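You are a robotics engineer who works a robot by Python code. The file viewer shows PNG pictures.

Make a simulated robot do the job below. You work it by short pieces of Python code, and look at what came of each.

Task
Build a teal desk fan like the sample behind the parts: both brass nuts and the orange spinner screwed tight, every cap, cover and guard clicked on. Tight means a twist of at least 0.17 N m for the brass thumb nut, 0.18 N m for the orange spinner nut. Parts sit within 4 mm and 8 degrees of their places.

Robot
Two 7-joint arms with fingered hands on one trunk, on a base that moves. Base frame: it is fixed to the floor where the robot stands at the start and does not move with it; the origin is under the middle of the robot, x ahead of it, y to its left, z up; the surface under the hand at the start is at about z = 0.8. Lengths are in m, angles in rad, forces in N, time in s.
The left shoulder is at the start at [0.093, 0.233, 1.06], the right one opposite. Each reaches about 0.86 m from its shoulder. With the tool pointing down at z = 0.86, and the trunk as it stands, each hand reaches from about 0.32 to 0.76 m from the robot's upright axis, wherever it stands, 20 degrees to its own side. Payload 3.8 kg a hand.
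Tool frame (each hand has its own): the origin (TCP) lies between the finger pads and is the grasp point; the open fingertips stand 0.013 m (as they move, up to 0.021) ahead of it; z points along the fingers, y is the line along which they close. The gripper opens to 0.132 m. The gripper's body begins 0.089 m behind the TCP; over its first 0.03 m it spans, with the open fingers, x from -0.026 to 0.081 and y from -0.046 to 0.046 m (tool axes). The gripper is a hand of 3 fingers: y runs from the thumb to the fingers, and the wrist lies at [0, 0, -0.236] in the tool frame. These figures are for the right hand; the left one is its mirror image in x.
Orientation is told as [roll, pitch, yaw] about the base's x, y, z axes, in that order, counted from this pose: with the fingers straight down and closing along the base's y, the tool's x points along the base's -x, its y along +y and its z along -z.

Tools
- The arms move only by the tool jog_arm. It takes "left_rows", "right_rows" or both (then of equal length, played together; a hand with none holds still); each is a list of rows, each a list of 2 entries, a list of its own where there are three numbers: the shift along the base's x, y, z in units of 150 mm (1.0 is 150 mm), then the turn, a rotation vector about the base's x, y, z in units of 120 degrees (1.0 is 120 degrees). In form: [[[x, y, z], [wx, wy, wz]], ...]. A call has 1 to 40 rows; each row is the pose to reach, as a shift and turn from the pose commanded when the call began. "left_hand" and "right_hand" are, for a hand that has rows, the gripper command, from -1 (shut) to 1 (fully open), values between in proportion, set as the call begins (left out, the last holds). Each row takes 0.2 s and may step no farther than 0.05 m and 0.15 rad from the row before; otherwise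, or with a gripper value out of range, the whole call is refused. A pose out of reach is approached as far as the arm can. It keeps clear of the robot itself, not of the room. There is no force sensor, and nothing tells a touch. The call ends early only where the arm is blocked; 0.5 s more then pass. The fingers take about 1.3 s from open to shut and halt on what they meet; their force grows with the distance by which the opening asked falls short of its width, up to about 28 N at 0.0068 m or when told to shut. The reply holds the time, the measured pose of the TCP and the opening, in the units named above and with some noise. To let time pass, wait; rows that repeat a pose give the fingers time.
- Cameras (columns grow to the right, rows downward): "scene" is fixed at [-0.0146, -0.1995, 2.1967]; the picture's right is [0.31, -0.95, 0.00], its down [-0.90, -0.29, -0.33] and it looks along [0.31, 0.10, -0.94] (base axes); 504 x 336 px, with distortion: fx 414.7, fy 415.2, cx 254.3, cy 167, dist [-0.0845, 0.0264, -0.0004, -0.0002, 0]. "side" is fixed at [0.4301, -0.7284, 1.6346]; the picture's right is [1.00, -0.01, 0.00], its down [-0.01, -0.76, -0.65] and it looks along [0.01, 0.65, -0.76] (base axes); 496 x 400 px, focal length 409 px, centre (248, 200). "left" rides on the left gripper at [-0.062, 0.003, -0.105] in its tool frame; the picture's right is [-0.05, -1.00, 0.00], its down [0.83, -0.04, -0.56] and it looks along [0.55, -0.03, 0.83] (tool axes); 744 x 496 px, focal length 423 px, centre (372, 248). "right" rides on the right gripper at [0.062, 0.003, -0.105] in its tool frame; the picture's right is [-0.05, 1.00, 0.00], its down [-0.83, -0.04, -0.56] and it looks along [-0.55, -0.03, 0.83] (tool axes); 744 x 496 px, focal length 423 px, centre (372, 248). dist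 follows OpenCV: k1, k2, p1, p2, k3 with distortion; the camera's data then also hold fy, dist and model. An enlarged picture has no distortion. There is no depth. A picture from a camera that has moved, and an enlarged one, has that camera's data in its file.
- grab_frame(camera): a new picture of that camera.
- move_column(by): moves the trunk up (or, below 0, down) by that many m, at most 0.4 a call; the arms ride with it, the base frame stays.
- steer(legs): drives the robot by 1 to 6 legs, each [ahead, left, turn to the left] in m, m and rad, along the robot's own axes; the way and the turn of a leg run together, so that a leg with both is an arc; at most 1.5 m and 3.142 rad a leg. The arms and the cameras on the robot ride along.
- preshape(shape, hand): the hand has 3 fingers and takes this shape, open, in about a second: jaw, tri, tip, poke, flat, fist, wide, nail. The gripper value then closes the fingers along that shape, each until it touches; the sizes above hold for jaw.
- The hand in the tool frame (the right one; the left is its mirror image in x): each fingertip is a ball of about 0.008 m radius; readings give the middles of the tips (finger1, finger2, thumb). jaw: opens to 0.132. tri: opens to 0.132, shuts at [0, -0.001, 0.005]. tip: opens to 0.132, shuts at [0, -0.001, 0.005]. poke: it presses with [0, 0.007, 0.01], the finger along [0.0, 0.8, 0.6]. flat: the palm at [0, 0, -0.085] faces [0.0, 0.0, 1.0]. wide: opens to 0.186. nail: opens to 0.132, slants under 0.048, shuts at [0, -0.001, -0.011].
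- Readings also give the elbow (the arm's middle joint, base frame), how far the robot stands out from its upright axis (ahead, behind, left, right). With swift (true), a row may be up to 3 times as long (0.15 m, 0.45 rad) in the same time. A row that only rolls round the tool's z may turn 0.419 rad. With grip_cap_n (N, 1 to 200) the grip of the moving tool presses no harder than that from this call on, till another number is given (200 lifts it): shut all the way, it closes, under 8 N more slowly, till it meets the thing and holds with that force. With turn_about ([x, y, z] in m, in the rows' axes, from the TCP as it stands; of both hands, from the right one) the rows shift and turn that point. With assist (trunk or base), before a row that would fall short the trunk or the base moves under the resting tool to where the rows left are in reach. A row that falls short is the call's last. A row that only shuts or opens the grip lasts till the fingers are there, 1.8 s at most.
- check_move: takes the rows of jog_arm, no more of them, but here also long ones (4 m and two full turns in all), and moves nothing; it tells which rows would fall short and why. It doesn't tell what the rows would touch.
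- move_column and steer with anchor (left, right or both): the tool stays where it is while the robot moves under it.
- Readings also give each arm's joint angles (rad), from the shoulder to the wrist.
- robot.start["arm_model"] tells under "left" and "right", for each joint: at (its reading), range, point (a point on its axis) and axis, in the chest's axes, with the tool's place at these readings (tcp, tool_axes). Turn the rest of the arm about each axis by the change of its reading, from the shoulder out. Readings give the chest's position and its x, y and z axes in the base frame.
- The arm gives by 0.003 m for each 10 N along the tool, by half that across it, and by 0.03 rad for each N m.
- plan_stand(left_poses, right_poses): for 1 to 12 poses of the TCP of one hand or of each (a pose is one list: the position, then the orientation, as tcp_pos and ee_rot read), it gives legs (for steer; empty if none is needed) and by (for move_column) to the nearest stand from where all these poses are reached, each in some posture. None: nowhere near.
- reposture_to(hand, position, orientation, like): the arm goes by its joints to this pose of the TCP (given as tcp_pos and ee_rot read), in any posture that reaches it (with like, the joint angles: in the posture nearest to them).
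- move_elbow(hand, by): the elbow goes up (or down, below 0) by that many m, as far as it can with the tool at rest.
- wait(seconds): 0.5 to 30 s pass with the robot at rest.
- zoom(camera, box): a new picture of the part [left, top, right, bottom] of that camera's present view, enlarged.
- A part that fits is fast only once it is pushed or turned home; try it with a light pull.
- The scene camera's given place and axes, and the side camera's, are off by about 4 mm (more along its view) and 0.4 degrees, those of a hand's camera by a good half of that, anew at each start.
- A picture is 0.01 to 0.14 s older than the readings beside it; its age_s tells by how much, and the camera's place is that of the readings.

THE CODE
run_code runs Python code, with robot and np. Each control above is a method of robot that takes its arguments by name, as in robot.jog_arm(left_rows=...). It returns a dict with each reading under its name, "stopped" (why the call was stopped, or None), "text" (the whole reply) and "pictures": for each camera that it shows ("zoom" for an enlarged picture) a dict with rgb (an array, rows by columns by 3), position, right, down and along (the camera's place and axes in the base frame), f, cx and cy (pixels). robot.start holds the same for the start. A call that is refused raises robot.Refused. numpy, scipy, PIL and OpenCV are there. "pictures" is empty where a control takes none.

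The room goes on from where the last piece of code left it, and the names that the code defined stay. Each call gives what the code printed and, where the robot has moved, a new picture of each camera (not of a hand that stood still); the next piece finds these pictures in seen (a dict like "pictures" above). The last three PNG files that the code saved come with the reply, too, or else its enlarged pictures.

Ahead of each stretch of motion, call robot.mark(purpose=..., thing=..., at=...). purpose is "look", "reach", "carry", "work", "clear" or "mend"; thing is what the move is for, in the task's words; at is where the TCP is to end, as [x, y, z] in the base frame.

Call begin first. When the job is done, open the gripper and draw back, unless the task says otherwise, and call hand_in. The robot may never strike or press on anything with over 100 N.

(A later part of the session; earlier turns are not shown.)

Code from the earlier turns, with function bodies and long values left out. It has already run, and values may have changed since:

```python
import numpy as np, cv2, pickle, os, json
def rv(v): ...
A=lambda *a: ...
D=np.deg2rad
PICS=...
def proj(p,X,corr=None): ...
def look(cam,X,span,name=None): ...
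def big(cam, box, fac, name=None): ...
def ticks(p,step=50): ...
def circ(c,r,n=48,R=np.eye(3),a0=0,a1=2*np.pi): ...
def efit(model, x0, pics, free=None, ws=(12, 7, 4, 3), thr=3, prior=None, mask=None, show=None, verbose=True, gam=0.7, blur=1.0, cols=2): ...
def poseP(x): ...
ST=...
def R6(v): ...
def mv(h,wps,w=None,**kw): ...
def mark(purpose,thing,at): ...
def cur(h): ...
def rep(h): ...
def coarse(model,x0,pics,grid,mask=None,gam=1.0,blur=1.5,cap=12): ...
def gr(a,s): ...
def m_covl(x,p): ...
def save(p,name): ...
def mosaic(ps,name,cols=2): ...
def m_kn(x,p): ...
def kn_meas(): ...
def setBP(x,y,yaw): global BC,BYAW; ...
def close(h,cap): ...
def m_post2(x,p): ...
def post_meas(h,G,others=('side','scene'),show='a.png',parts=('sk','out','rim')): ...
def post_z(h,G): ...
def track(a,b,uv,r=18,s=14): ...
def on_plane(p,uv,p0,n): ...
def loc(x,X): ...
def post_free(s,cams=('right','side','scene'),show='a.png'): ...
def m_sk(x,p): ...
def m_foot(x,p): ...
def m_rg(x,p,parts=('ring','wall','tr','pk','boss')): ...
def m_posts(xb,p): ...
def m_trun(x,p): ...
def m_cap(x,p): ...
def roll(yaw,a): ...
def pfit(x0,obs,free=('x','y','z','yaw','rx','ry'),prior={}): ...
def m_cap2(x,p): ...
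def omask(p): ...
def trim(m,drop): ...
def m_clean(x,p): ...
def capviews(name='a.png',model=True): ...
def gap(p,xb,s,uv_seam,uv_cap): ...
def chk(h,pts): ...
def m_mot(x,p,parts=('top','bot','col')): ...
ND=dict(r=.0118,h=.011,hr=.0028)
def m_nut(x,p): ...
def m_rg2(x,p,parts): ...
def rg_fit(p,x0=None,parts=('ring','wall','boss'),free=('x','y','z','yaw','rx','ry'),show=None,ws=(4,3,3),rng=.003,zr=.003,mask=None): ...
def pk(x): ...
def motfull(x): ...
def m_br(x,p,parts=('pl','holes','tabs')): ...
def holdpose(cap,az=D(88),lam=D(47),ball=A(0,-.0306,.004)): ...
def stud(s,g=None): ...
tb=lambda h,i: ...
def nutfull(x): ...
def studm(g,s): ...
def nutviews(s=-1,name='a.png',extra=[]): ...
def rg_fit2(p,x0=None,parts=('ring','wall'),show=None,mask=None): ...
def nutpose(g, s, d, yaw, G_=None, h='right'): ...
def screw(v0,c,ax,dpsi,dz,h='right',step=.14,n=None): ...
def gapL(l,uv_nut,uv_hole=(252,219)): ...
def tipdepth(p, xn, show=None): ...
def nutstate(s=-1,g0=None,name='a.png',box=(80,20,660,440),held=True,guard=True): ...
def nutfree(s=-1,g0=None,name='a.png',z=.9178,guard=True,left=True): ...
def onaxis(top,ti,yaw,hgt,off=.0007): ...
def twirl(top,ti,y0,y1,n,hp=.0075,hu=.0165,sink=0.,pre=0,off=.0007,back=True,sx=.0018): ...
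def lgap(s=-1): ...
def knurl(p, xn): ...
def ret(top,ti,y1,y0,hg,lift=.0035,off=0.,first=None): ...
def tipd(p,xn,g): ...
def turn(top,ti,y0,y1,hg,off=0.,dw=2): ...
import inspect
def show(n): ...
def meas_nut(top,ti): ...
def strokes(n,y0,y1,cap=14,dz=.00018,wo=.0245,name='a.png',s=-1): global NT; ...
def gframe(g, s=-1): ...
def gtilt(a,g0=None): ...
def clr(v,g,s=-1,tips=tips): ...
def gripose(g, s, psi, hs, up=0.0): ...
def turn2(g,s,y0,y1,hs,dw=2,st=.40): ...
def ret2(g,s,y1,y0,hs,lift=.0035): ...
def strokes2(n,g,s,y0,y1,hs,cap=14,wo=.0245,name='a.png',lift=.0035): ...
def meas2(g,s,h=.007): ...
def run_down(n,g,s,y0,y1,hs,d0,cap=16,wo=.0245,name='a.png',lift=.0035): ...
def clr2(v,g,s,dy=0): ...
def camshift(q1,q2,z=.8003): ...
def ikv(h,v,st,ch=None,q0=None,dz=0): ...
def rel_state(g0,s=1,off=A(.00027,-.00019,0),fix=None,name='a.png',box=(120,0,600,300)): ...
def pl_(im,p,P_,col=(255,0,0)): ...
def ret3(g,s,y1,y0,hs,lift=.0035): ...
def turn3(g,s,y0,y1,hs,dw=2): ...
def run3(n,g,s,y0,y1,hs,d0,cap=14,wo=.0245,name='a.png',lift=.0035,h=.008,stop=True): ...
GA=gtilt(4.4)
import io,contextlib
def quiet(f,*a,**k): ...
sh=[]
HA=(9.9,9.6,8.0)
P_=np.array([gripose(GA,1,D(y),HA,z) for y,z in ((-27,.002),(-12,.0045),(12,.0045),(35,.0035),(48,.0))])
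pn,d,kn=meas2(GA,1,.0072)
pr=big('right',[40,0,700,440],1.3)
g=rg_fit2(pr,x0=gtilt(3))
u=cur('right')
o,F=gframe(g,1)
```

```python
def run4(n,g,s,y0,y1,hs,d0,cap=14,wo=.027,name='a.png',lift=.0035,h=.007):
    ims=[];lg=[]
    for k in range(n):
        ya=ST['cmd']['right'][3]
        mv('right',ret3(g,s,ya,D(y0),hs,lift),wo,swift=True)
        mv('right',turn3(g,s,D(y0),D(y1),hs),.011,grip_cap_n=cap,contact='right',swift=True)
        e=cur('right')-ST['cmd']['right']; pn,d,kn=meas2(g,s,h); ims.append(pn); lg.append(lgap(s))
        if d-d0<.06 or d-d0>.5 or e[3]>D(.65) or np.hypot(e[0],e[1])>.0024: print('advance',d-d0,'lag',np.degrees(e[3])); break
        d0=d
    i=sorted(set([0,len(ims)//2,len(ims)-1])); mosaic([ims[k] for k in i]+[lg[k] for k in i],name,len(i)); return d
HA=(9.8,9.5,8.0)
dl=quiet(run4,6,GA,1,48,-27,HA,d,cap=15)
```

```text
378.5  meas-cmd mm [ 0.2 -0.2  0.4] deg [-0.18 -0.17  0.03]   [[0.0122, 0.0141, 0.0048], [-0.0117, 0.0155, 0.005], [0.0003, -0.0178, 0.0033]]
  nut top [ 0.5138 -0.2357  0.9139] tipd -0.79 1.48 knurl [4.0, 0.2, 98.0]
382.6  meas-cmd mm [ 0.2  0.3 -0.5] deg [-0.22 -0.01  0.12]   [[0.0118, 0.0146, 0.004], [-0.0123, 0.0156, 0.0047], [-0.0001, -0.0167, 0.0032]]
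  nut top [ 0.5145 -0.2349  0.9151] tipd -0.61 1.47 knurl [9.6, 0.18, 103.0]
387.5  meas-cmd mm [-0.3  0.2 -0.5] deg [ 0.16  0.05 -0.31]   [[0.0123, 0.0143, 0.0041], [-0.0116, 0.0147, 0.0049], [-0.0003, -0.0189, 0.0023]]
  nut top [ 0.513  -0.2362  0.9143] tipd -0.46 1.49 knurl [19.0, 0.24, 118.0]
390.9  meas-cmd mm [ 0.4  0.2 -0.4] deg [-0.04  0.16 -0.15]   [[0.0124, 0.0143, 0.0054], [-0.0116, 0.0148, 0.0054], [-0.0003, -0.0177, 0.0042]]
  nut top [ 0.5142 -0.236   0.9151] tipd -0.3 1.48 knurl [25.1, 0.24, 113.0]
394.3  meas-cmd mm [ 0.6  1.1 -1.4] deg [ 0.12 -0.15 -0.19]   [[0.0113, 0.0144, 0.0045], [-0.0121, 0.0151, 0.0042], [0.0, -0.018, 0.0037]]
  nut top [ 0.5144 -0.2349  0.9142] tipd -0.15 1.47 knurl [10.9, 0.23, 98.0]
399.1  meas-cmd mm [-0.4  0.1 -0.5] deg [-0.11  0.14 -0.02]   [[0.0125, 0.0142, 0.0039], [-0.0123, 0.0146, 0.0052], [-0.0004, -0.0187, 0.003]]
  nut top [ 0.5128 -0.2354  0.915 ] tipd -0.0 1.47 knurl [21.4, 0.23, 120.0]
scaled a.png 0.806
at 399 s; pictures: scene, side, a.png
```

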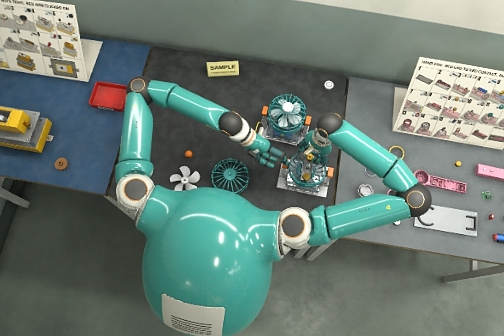

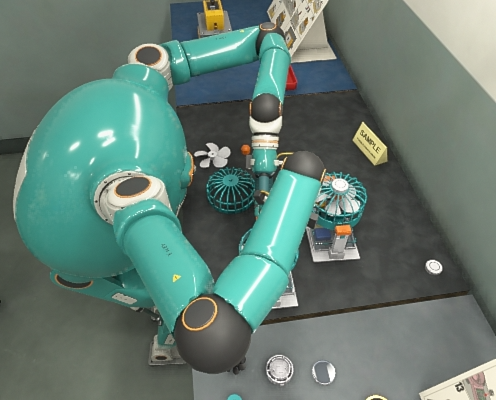

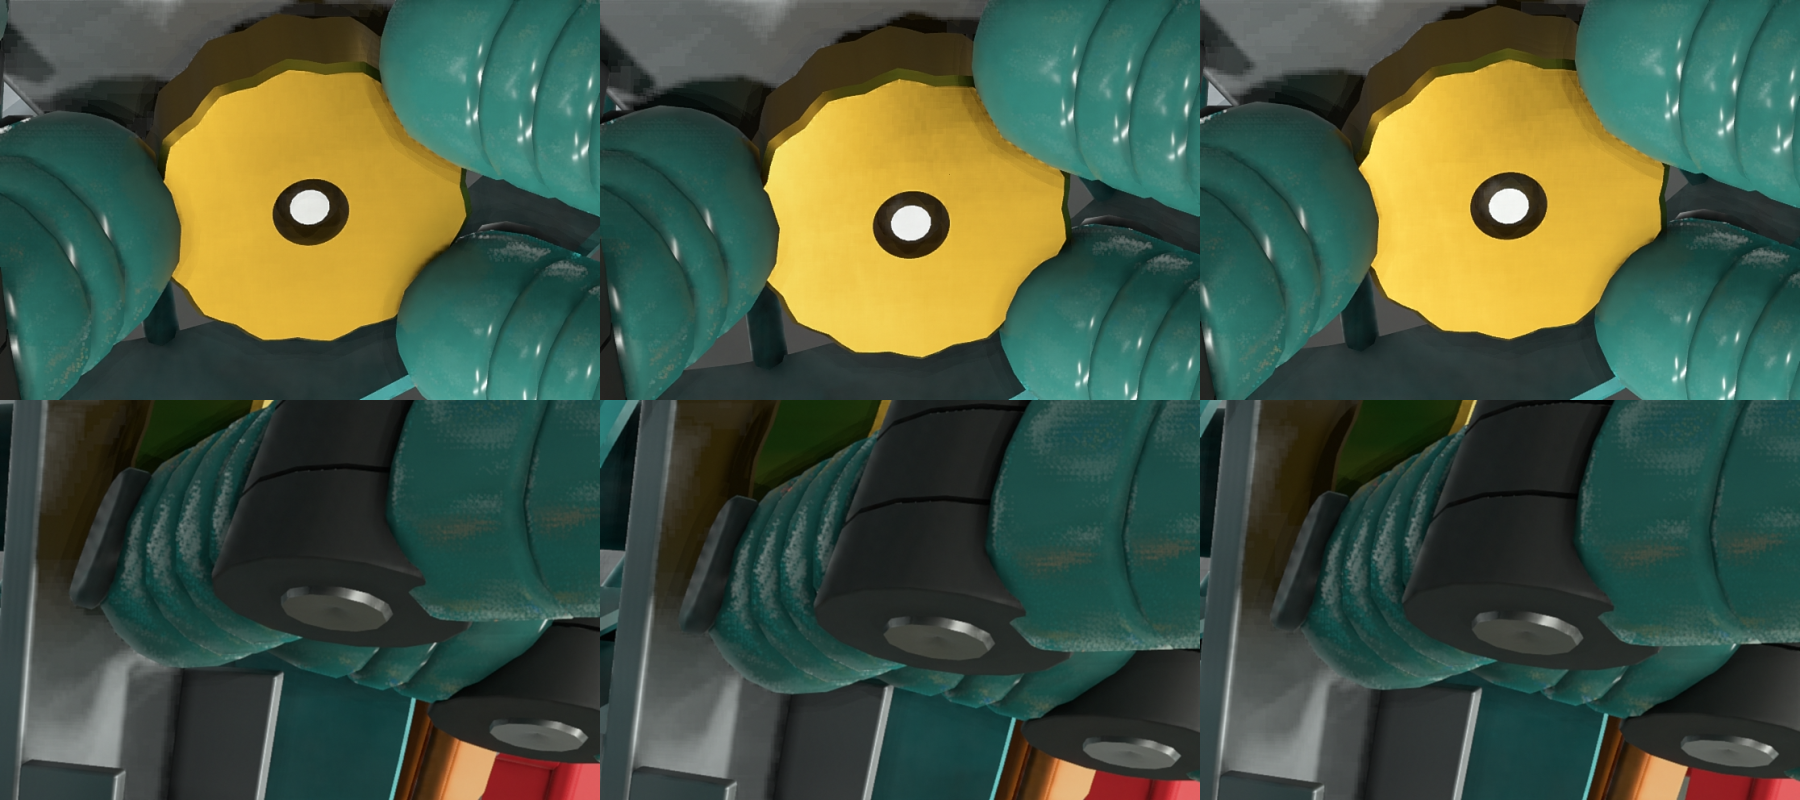

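```python
dl=quiet(run4,1,GA,1,48,-27,HA,dl,cap=15)
if .08<dl<.21: dl=quiet(run4,1,GA,1,48,-6,(9.5,8.5,7.5),dl,cap=16)
```

```text
402.4  meas-cmd mm [ 0.3  1.8 -0.1] deg [0.09 0.24 0.02]   [[0.0117, 0.0127, 0.0038], [-0.0122, 0.0153, 0.0035], [-0.0002, -0.0176, 0.003]]
  nut top [ 0.5148 -0.2348  0.9122] tipd 0.13 1.5 knurl [8.4, 0.21, 126.0]
405.8  meas-cmd mm [-0.5  0.8 -0.8] deg [0.17 0.04 0.01]   [[0.0124, 0.0112, 0.0045], [-0.0119, 0.0167, 0.0053], [-0.0004, -0.0165, 0.003]]
  nut top [ 0.5149 -0.235   0.9143] tipd 0.19 1.46 knurl [9.6, 0.08, 55.0]
at 406 s; pictures: scene, right, side, a.png
```

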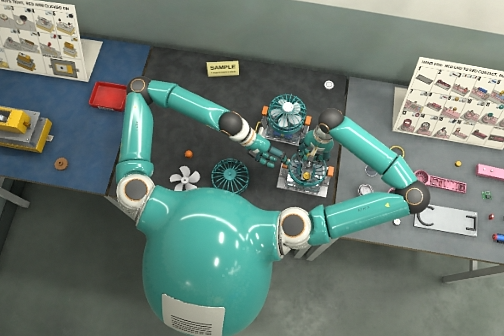

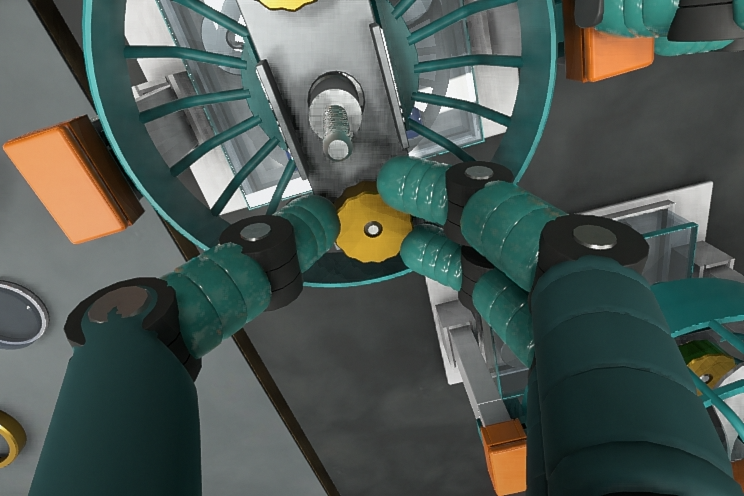

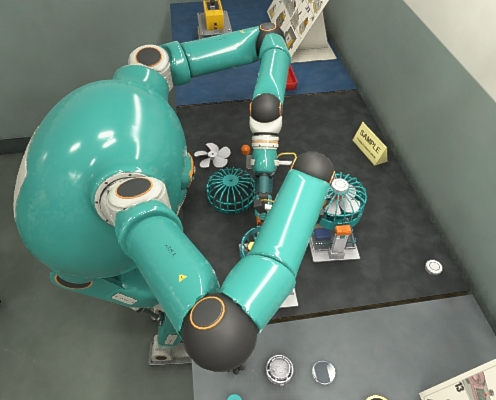

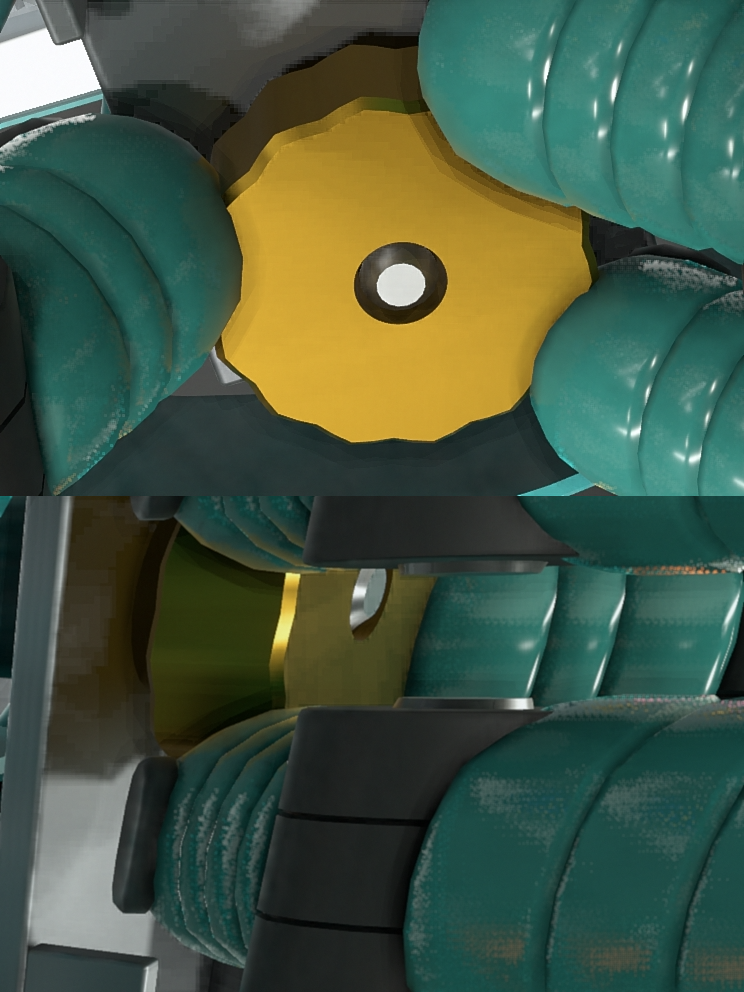

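```python
H3=(6.8,6.8,5.5); ya=ST['cmd']['right'][3]; y0,y1=D(-87+96.3),D(-101+96.3)
mark('work','second brass thumb nut (tighten)',gripose(GA,1,y1,H3)[:3])
P_=np.array([gripose(GA,1,ya,(9.5,8.5,7.5),.001),gripose(GA,1,ya+(y0-ya)*.35,H3,.002),gripose(GA,1,ya+(y0-ya)*.8,H3,.001),gripose(GA,1,y0,H3)])
mv('right',P_,.026)
p0,d,kn=meas2(GA,1,.0065)
mv('right',P_[-1:].repeat(2,0),.006,grip_cap_n=200,contact='right')
pa,d,kn=meas2(GA,1,.0065); pra=big('right',[80,0,700,440],1.3); ga=rg_fit2(pra,x0=GA); print(np.degrees([ga['rx'],ga['ry']]))
mv('right',np.array([gripose(GA,1,y0+(y1-y0)*f,H3) for f in (.3,.7,1)]),contact='right')
pb,d,kn=meas2(GA,1,.0065); prb=big('right',[80,0,700,440],1.3); gb=rg_fit2(prb,x0=GA); print(np.degrees([gb['rx'],gb['ry']]))
mosaic([pa,pb,pra,prb],'a.png')
```

```text
t 406.9 right p [ 0.5137 -0.2364  0.9151] yaw 9.04 tilt [4.62 5.19] | meas-cmd mm [0.3 0.7 0. ] deg [-0.22  0.1  -0.  ] | w 0.0228 tips [[0.0122, 0.0161, 0.0051], [-0.0116, 0.0215, 0.0055], [-0.0001, -0.0205, 0.0042]] q [2.15, 1.686, -1.354, 2.281, 2.025, -1.515, -0.55]
  nut top [ 0.5134 -0.2358  0.9138] tipd 0.18 1.47 knurl [2.1, 0.15, 129.0]
t 407.7 right p [ 0.5134 -0.2355  0.9141] yaw 9.35 tilt [4.61 5.21] | meas-cmd mm [-0.2  1.2 -1. ] deg [0.25 0.02 0.01] | w 0.0179 tips [[0.0119, 0.015, 0.0049], [-0.0118, 0.0131, 0.0051], [-0.0004, -0.0185, 0.0042]] q [2.149, 1.684, -1.354, 2.283, 2.023, -1.513, -0.557]
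  nut top [ 0.5117 -0.2356  0.9147] tipd 0.15 1.47 knurl [1.8, 0.17, 88.0]
{'x': 0.47449, 'y': -0.23935, 'z': 0.87073, 'yaw': 1.6865, 'rx': -0.00491, 'ry': 0.06124} med res 0.30 px, inl 0.87 n 86 sd [ 0.12  0.08  0.12  9.09 11.18]
[-0.2811  3.5089]
t 408.8 right p [ 0.5132 -0.2361  0.9142] yaw -4.62 tilt [4.66 3.9 ] | meas-cmd mm [-0.3  0.5 -0.9] deg [ 0.27  0.02 -0.03] | w 0.0174 tips [[0.0119, 0.0152, 0.004], [-0.0126, 0.0133, 0.0042], [0.0004, -0.0171, 0.0029]] q [2.149, 1.696, -1.349, 2.302, 2.009, -1.504, -0.304]
  nut top [ 0.5116 -0.2353  0.9152] tipd 0.15 1.48 knurl [20.2, 0.17, 105.0]
{'x': 0.47457, 'y': -0.23905, 'z': 0.87104, 'yaw': 1.6865, 'rx': -0.01269, 'ry': 0.03428} med res 0.32 px, inl 0.90 n 82 sd [ 0.1   0.06  0.09  7.93 12.45]
[-0.7268  1.964 ]
at 409 s; pictures: scene, side, a.png
```

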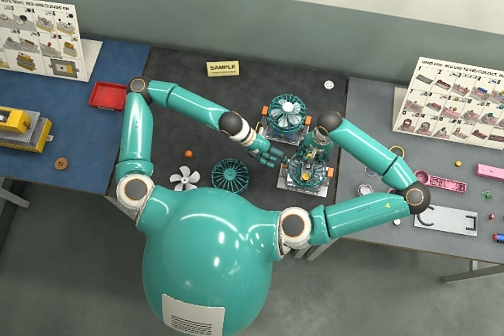

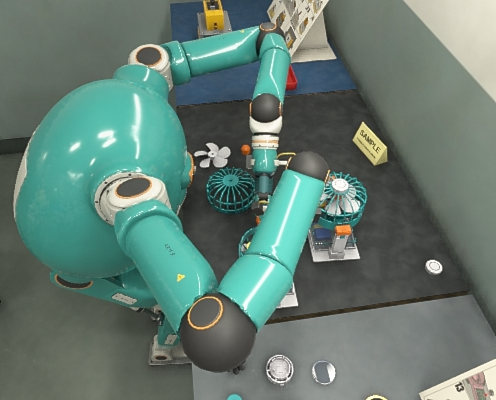

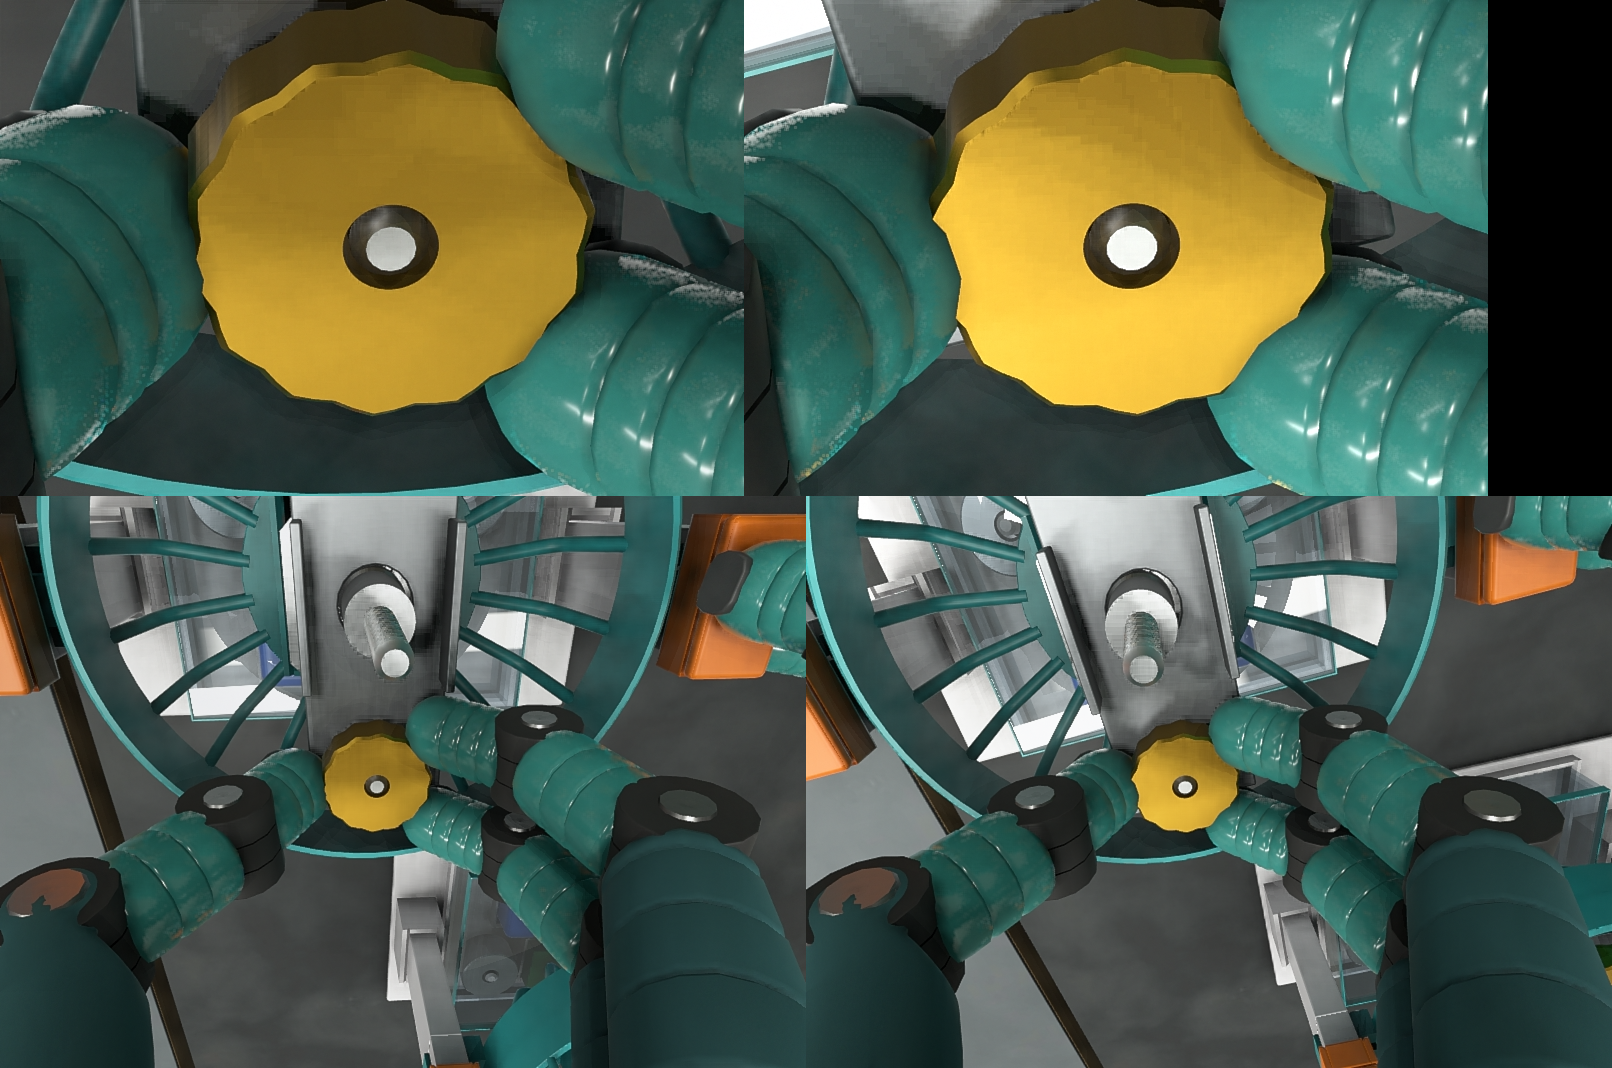

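```python
def twist(g,s,y0,y1,H,name='a.png',wo=.025):
    ya=ST['cmd']['right'][3]
    P_=np.array([gripose(g,s,ya,H,.0005),gripose(g,s,ya+(y0-ya)*.45,H,.001),gripose(g,s,y0,H)])
    mv('right',P_,wo)
    p0,d,k0=meas2(g,s,.0065)
    mv('right',np.array([P_[-1]]*2+[gripose(g,s,y0+(y1-y0)*f,H) for f in (.3,.7,1)]),.006,grip_cap_n=200,contact='right')
    pb,d,k1=meas2(g,s,.0065); prb=big('right',[80,0,700,440],1.3); gb=rg_fit2(prb,x0=g); print(np.degrees([gb['rx'],gb['ry']]))
    mosaic([p0,pb,prb],name)
twist(GA,1,y0,y1,H3)
```

```text
t 409.8 right p [ 0.5136 -0.2365  0.9147] yaw 9.10 tilt [4.62 5.2 ] | meas-cmd mm [-0.1  0.6 -1.5] deg [-0.02  0.09  0.01] | w 0.0234 tips [[0.012, 0.0181, 0.0053], [-0.0116, 0.0166, 0.0047], [-0.0003, -0.0203, 0.0049]] q [2.124, 1.684, -1.326, 2.283, 2.023, -1.52, -0.55]
  nut top [ 0.5116 -0.2365  0.9161] tipd 0.15 1.47 knurl [22.1, 0.17, 138.0]
t 411.8 right p [ 0.5137 -0.2366  0.9144] yaw -4.39 tilt [4.61 3.95] | meas-cmd mm [ 0.2  0.  -0.7] deg [ 0.5  -0.03  0.02] | w 0.0179 tips [[0.012, 0.0149, 0.004], [-0.0113, 0.0127, 0.0038], [-0.0005, -0.0175, 0.0031]] q [2.124, 1.695, -1.319, 2.3, 2.007, -1.511, -0.305]
  nut top [ 0.5115 -0.2353  0.9161] tipd 0.14 1.47 knurl [16.6, 0.18, 104.0]
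{'x': 0.47557, 'y': -0.23905, 'z': 0.87068, 'yaw': 1.6865, 'rx': -0.00828, 'ry': 0.02049} med res 0.19 px, inl 0.89 n 81 sd [ 0.09  0.07  0.09  9.06 11.4 ]
[-0.4744  1.1737]
at 412 s; pictures: scene, side, a.png
```

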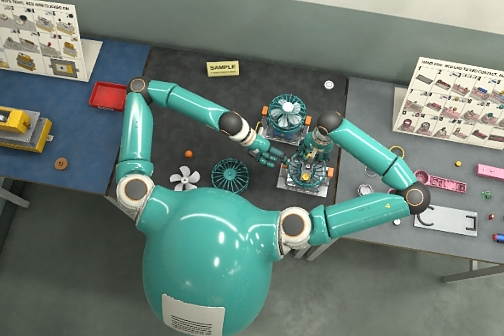

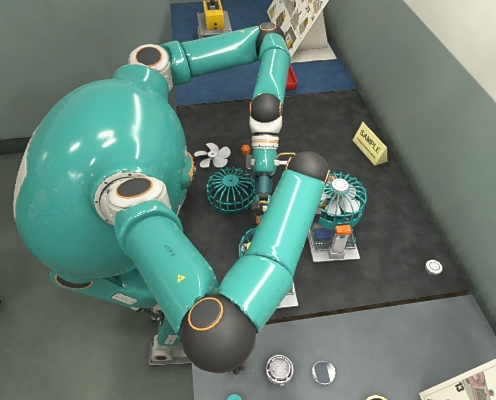

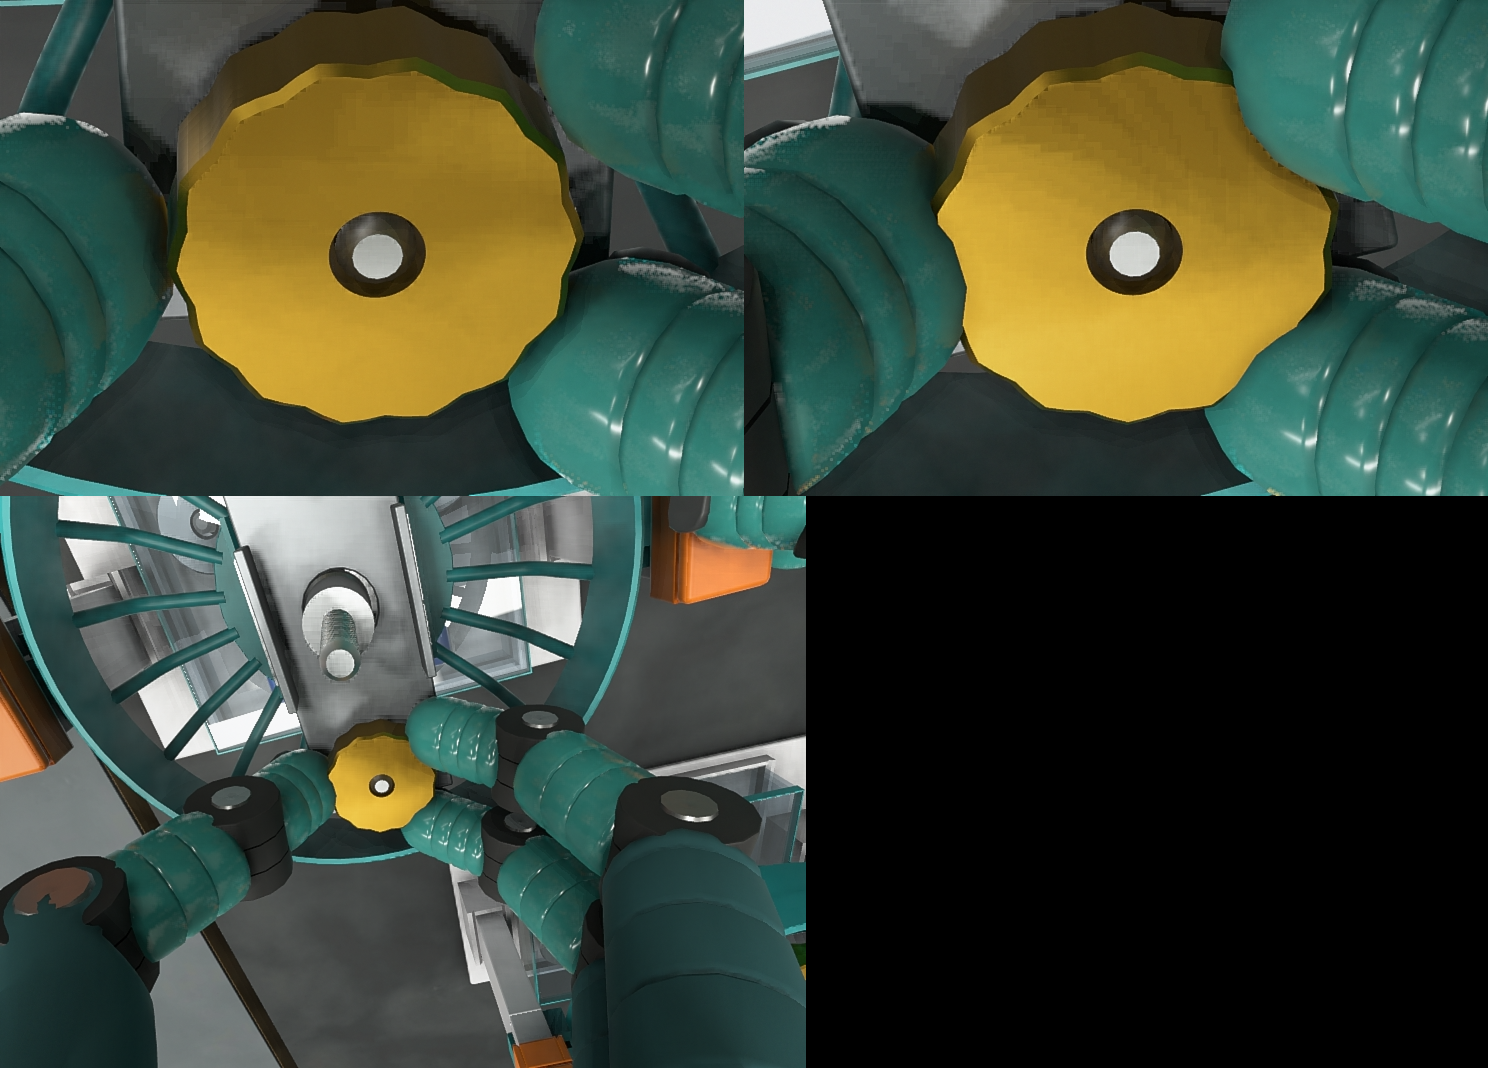

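```python
twist(GA,1,D(-85+96.3),D(-101+96.3),(7.2,7.2,5.8))
```

```text
t 412.9 right p [ 0.5139 -0.2362  0.9157] yaw 11.12 tilt [4.7  5.39] | meas-cmd mm [1.  1.5 0.9] deg [ 0.08 -0.12 -0.04] | w 0.0242 tips [[0.0121, 0.0182, 0.0039], [-0.0119, 0.0157, 0.0052], [0.0002, -0.0203, 0.003]] q [2.147, 1.682, -1.353, 2.278, 2.026, -1.518, -0.59]
  nut top [ 0.5141 -0.2353  0.9116] tipd -0.11 1.55 knurl [17.6, 0.15, 113.0]
t 414.8 right p [ 0.5135 -0.2375  0.9153] yaw -4.70 tilt [4.88 3.94] | meas-cmd mm [-0.1 -0.8 -0.2] deg [0.2  0.07 0.01] | w 0.0175 tips [[0.0121, 0.0161, 0.0059], [-0.0123, 0.0117, 0.0043], [-0.0002, -0.0165, 0.003]] q [2.143, 1.703, -1.346, 2.3, 2.009, -1.503, -0.311]
  nut top [ 0.5145 -0.235   0.9101] tipd -1.49 1.27 knurl [5.6, 0.16, 60.0]
{'x': 0.47425, 'y': -0.23877, 'z': 0.8713, 'yaw': 1.6865, 'rx': -0.01239, 'ry': 0.01805} med res 0.25 px, inl 0.87 n 84 sd [ 0.09  0.06  0.09  8.42 12.02]
[-0.7101  1.0341]
at 415 s; pictures: scene, side, a.png
```

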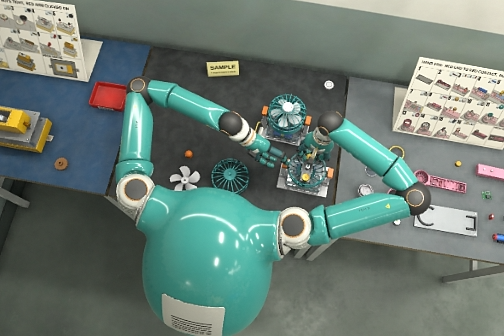

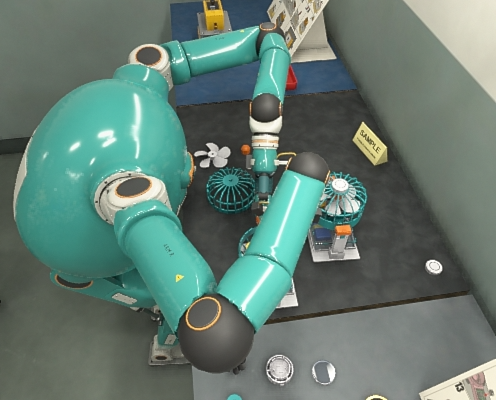

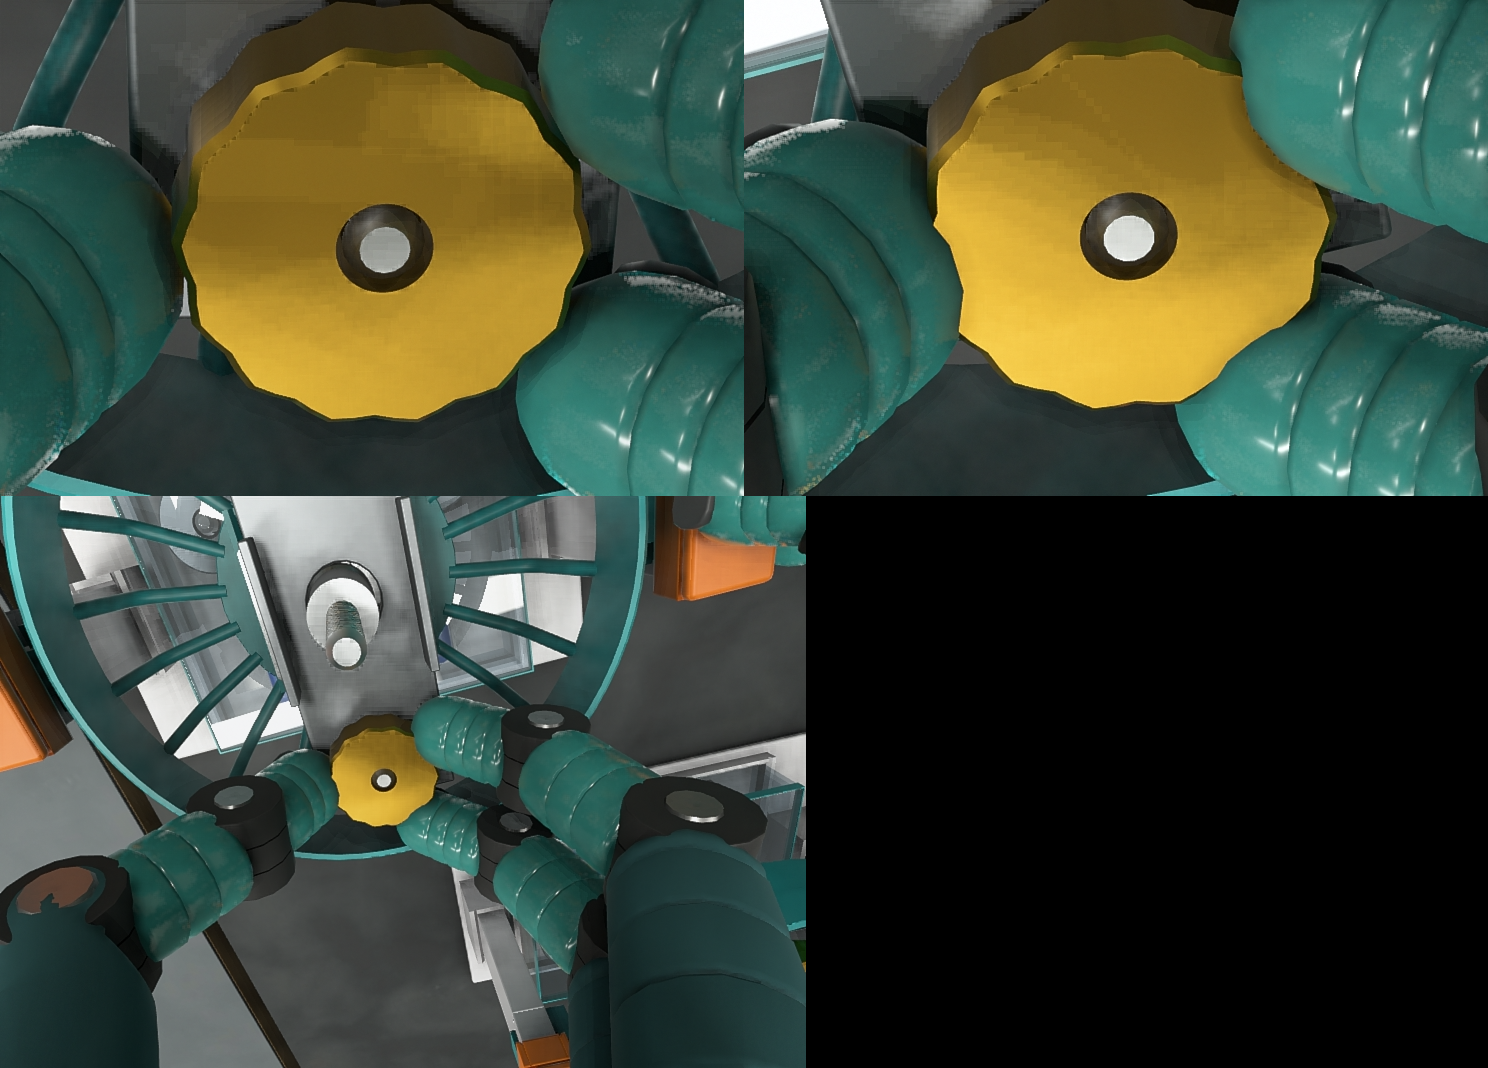

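```python
def knurl2(g,s):
    o,F=gframe(g,s); top=o+F[:,2]*.0063; pn=look('right',top,.045); Q=rv([g['rx'],g['ry'],0])
    m=lambda x,p:[circ(A(x['x'],x['y'],top[2]),.0028,30,Q),circ(A(x['x'],x['y'],top[2])+Q[:,2]*.0002,.00148,20,Q)]
    x=coarse(lambda x,p:[circ(A(x['x'],x['y'],x['z']),.0028,30,Q),circ(A(x['x'],x['y'],x['z'])+Q[:,2]*.0002,.00148,20,Q)],dict(x=top[0],y=top[1],z=top[2]),[pn],dict(x=gr(.003,.0001),y=gr(.003,.0001)))
    x=efit(m,x,[pn],free=['x','y'],ws=(4,3),verbose=False,gam=1); c=A(x['x'],x['y'],top[2])-Q[:,2]*ND['h']
    xn=dict(x=c[0],y=c[1],z=c[2],rx=g['rx'],ry=g['ry'],yaw=0); k=knurl(pn,xn); print('  knurl',[float(a) for a in k],'top',np.round(c+Q[:,2]*ND['h'],4),'tipd',float(tipd(pn,xn,g)[0])); return pn,k
def gnow(g0,box=(80,0,700,440)):
    pr=big('right',list(box),1.3); 
    with contextlib.redirect_stdout(io.StringIO()): g=rg_fit2(pr,x0=g0)
    u=cur('right'); o,F=gframe(g,1); print('  guard',np.round(poseP(g),4),np.degrees([g['rx'],g['ry']]).round(1),'tips',np.round((u[:3]+np.array(ST['r']['right_fingertips'])@R6(u).T-o)@F*1000,1).tolist()); return g,pr
g,pr=gnow(gtilt(1)); pn,k=knurl2(g,1)
GL=gtilt(1.5); GL['x']=.4742; GL['y']=-.2402; print(stud(1,GL),stud(1,GA),stud(1,g))
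H4=(7.0,6.6,5.5); ya=ST['cmd']['right'][3]; y0,y1=D(-83+96.3),D(-98+96.3)
P_=np.array([gripose(GL,1,ya,H4,-.0005),gripose(GL,1,ya+(y0-ya)*.45,H4,.001),gripose(GL,1,y0,H4)])
mv('right',P_,.026)
g,pr0=gnow(g); p0,k=knurl2(g,1)
mv('right',np.array([P_[-1]]*2+[gripose(GL,1,y0+(y1-y0)*f,H4) for f in (.3,.7,1)]),.006,grip_cap_n=200,contact='right')
g,pr1=gnow(g); p1,k=knurl2(g,1); mosaic([p0,p1,pr0,pr1],'a.png')
```

```text
guard [ 0.4743 -0.2387  0.8713] [-0.1  1.9] tips [[-7.3, 15.4, 3.9], [15.8, 6.2, 4.1], [-1.6, -19.1, 3.6]]
  knurl [9.2, 0.16, 106.0] top [ 0.5116 -0.2355  0.9137] tipd 0.2
[ 0.5111 -0.2359  0.9136] [ 0.5133 -0.2363  0.9117] [ 0.5115 -0.2345  0.9141]
t 415.9 right p [ 0.5111 -0.2363  0.9171] yaw 13.32 tilt [4.61 3.6 ] | meas-cmd mm [-0.8 -0.2  0.5] deg [ 0.3  -0.06  0.02] | w 0.026 tips [[0.0121, 0.0208, 0.0049], [-0.0124, 0.0167, 0.0046], [-0.0006, -0.0197, 0.0025]] q [2.119, 1.7, -1.307, 2.311, 2.007, -1.511, -0.611]
  guard [ 0.4751 -0.2392  0.8714] [ 0.6 -1.5] tips [[-13.4, 18.5, 5.3], [11.4, 17.4, 3.5], [3.9, -20.2, 3.2]]
  knurl [9.2, 0.2, 166.0] top [ 0.5101 -0.2359  0.9159] tipd 0.21
t 417.3 right p [ 0.5116 -0.2366  0.9162] yaw -1.68 tilt [5.25 2.55] | meas-cmd mm [ 0.4 -0.3 -0.8] deg [0.09 0.24 0.27] | w 0.0181 tips [[0.0118, 0.0152, 0.0049], [-0.0117, 0.0131, 0.0032], [0.0001, -0.0169, 0.0034]] q [2.115, 1.716, -1.3, 2.327, 1.998, -1.494, -0.349]
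  guard [ 0.4749 -0.2386  0.8708] [ 0.  -2.3] tips [[-7.2, 14.7, 4.0], [15.8, 9.1, 3.5], [-0.3, -18.7, 1.7]]
  knurl [6.1, 0.13, 109.0] top [ 0.5098 -0.2355  0.9158] tipd 0.24
at 417 s; pictures: scene, right, side, a.png
```

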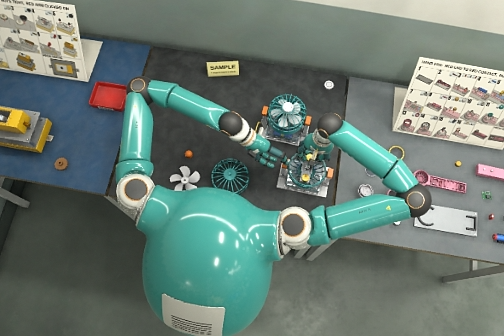

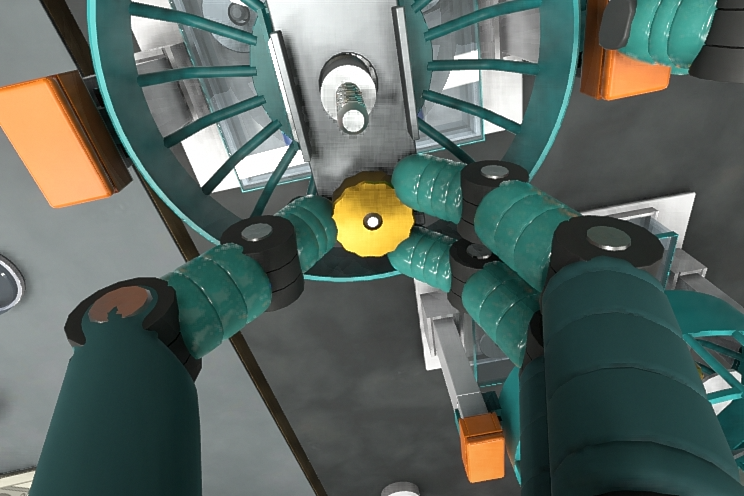

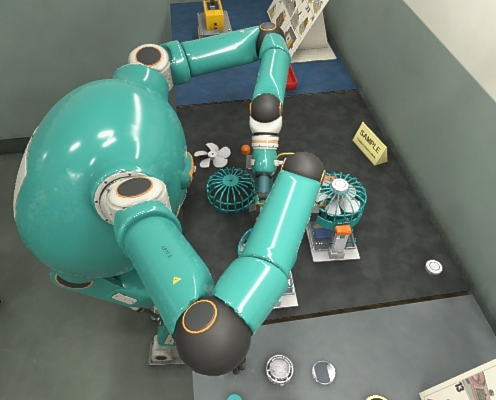

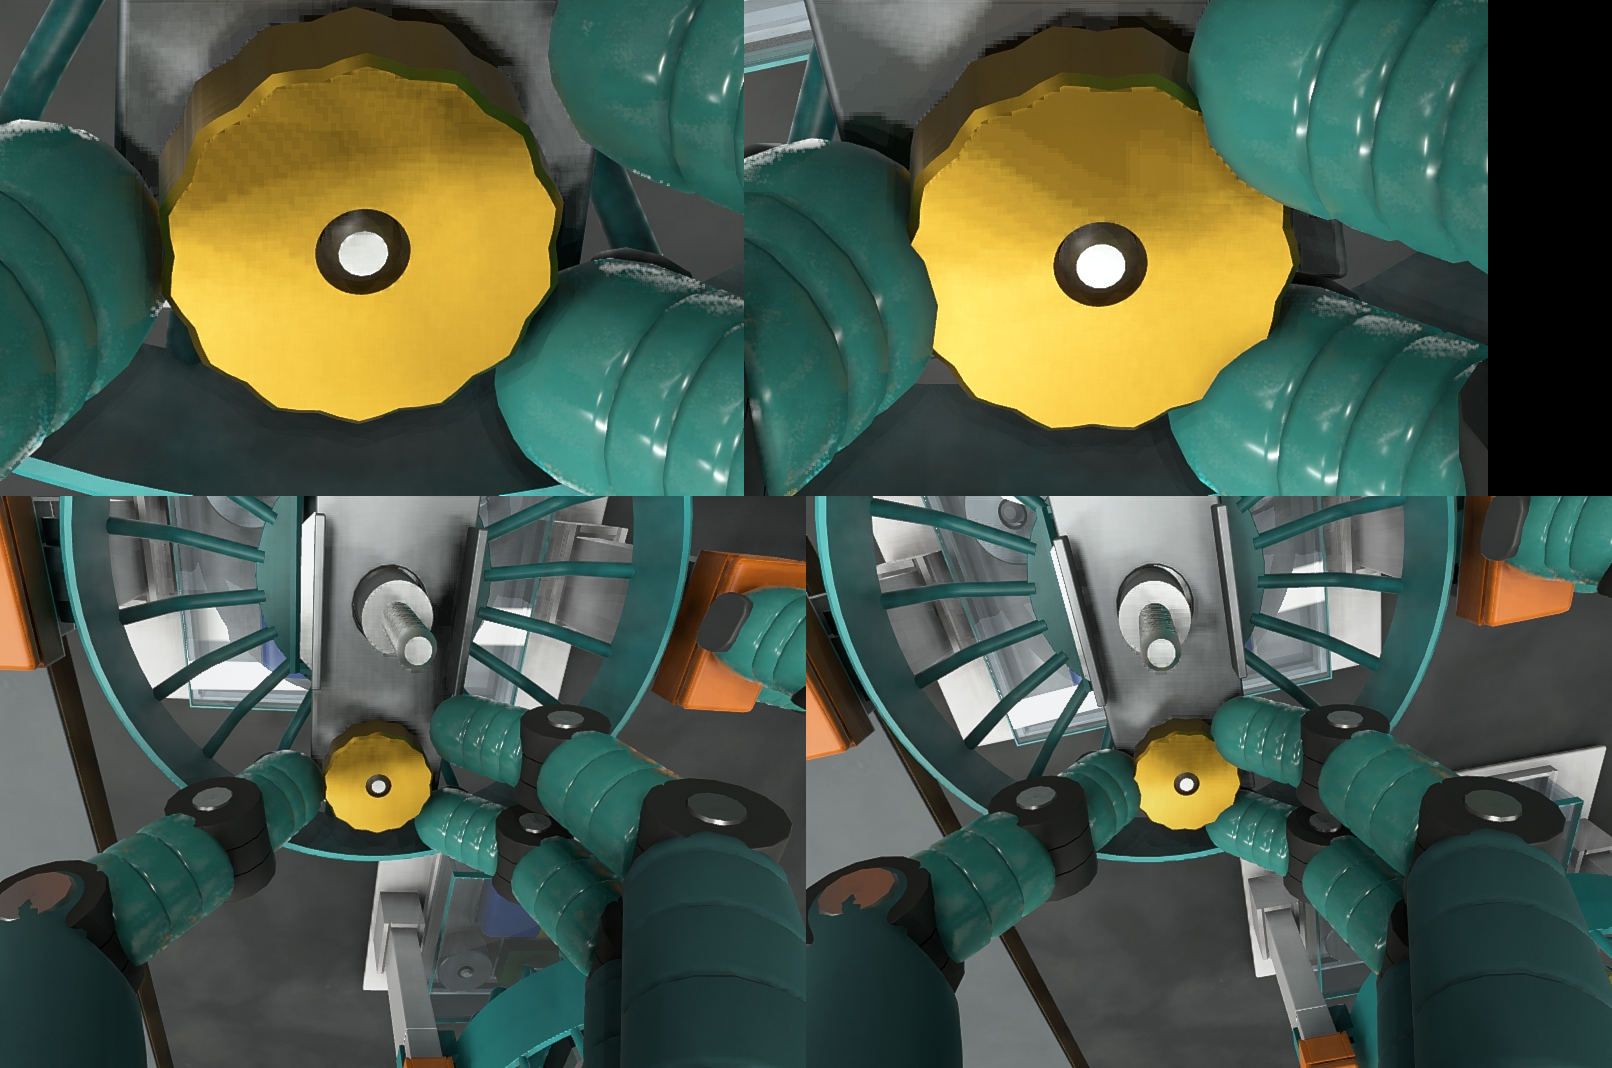

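```python
BL=A(0.3315,0.1553,.8127)
ps=look('side',BL,.16,'s_bl'); pc=look('scene',BL,.16,'c_bl')
def ortho(p,c,z,span=.13,n=650):
    u=(np.arange(n)+.5)/n-.5; X=np.stack([c[0]-span*u[:,None]+0*u[None],c[1]-span*u[None]+0*u[:,None],np.full((n,n),z)],-1)
    uv=(proj(p,X)-.5).astype(np.float32); return cv2.remap(p['rgb'],uv[...,0],uv[...,1],cv2.INTER_LINEAR)
mosaic([ps,pc,ticks(PICS['left_bl']),ortho(ps,BL,.807),ortho(pc,BL,.807),ortho(PICS['left_bl'],BL,.807)],'a.png',3)
```

```text
scaled a.png 0.923
at 417 s; pictures: a.png
```

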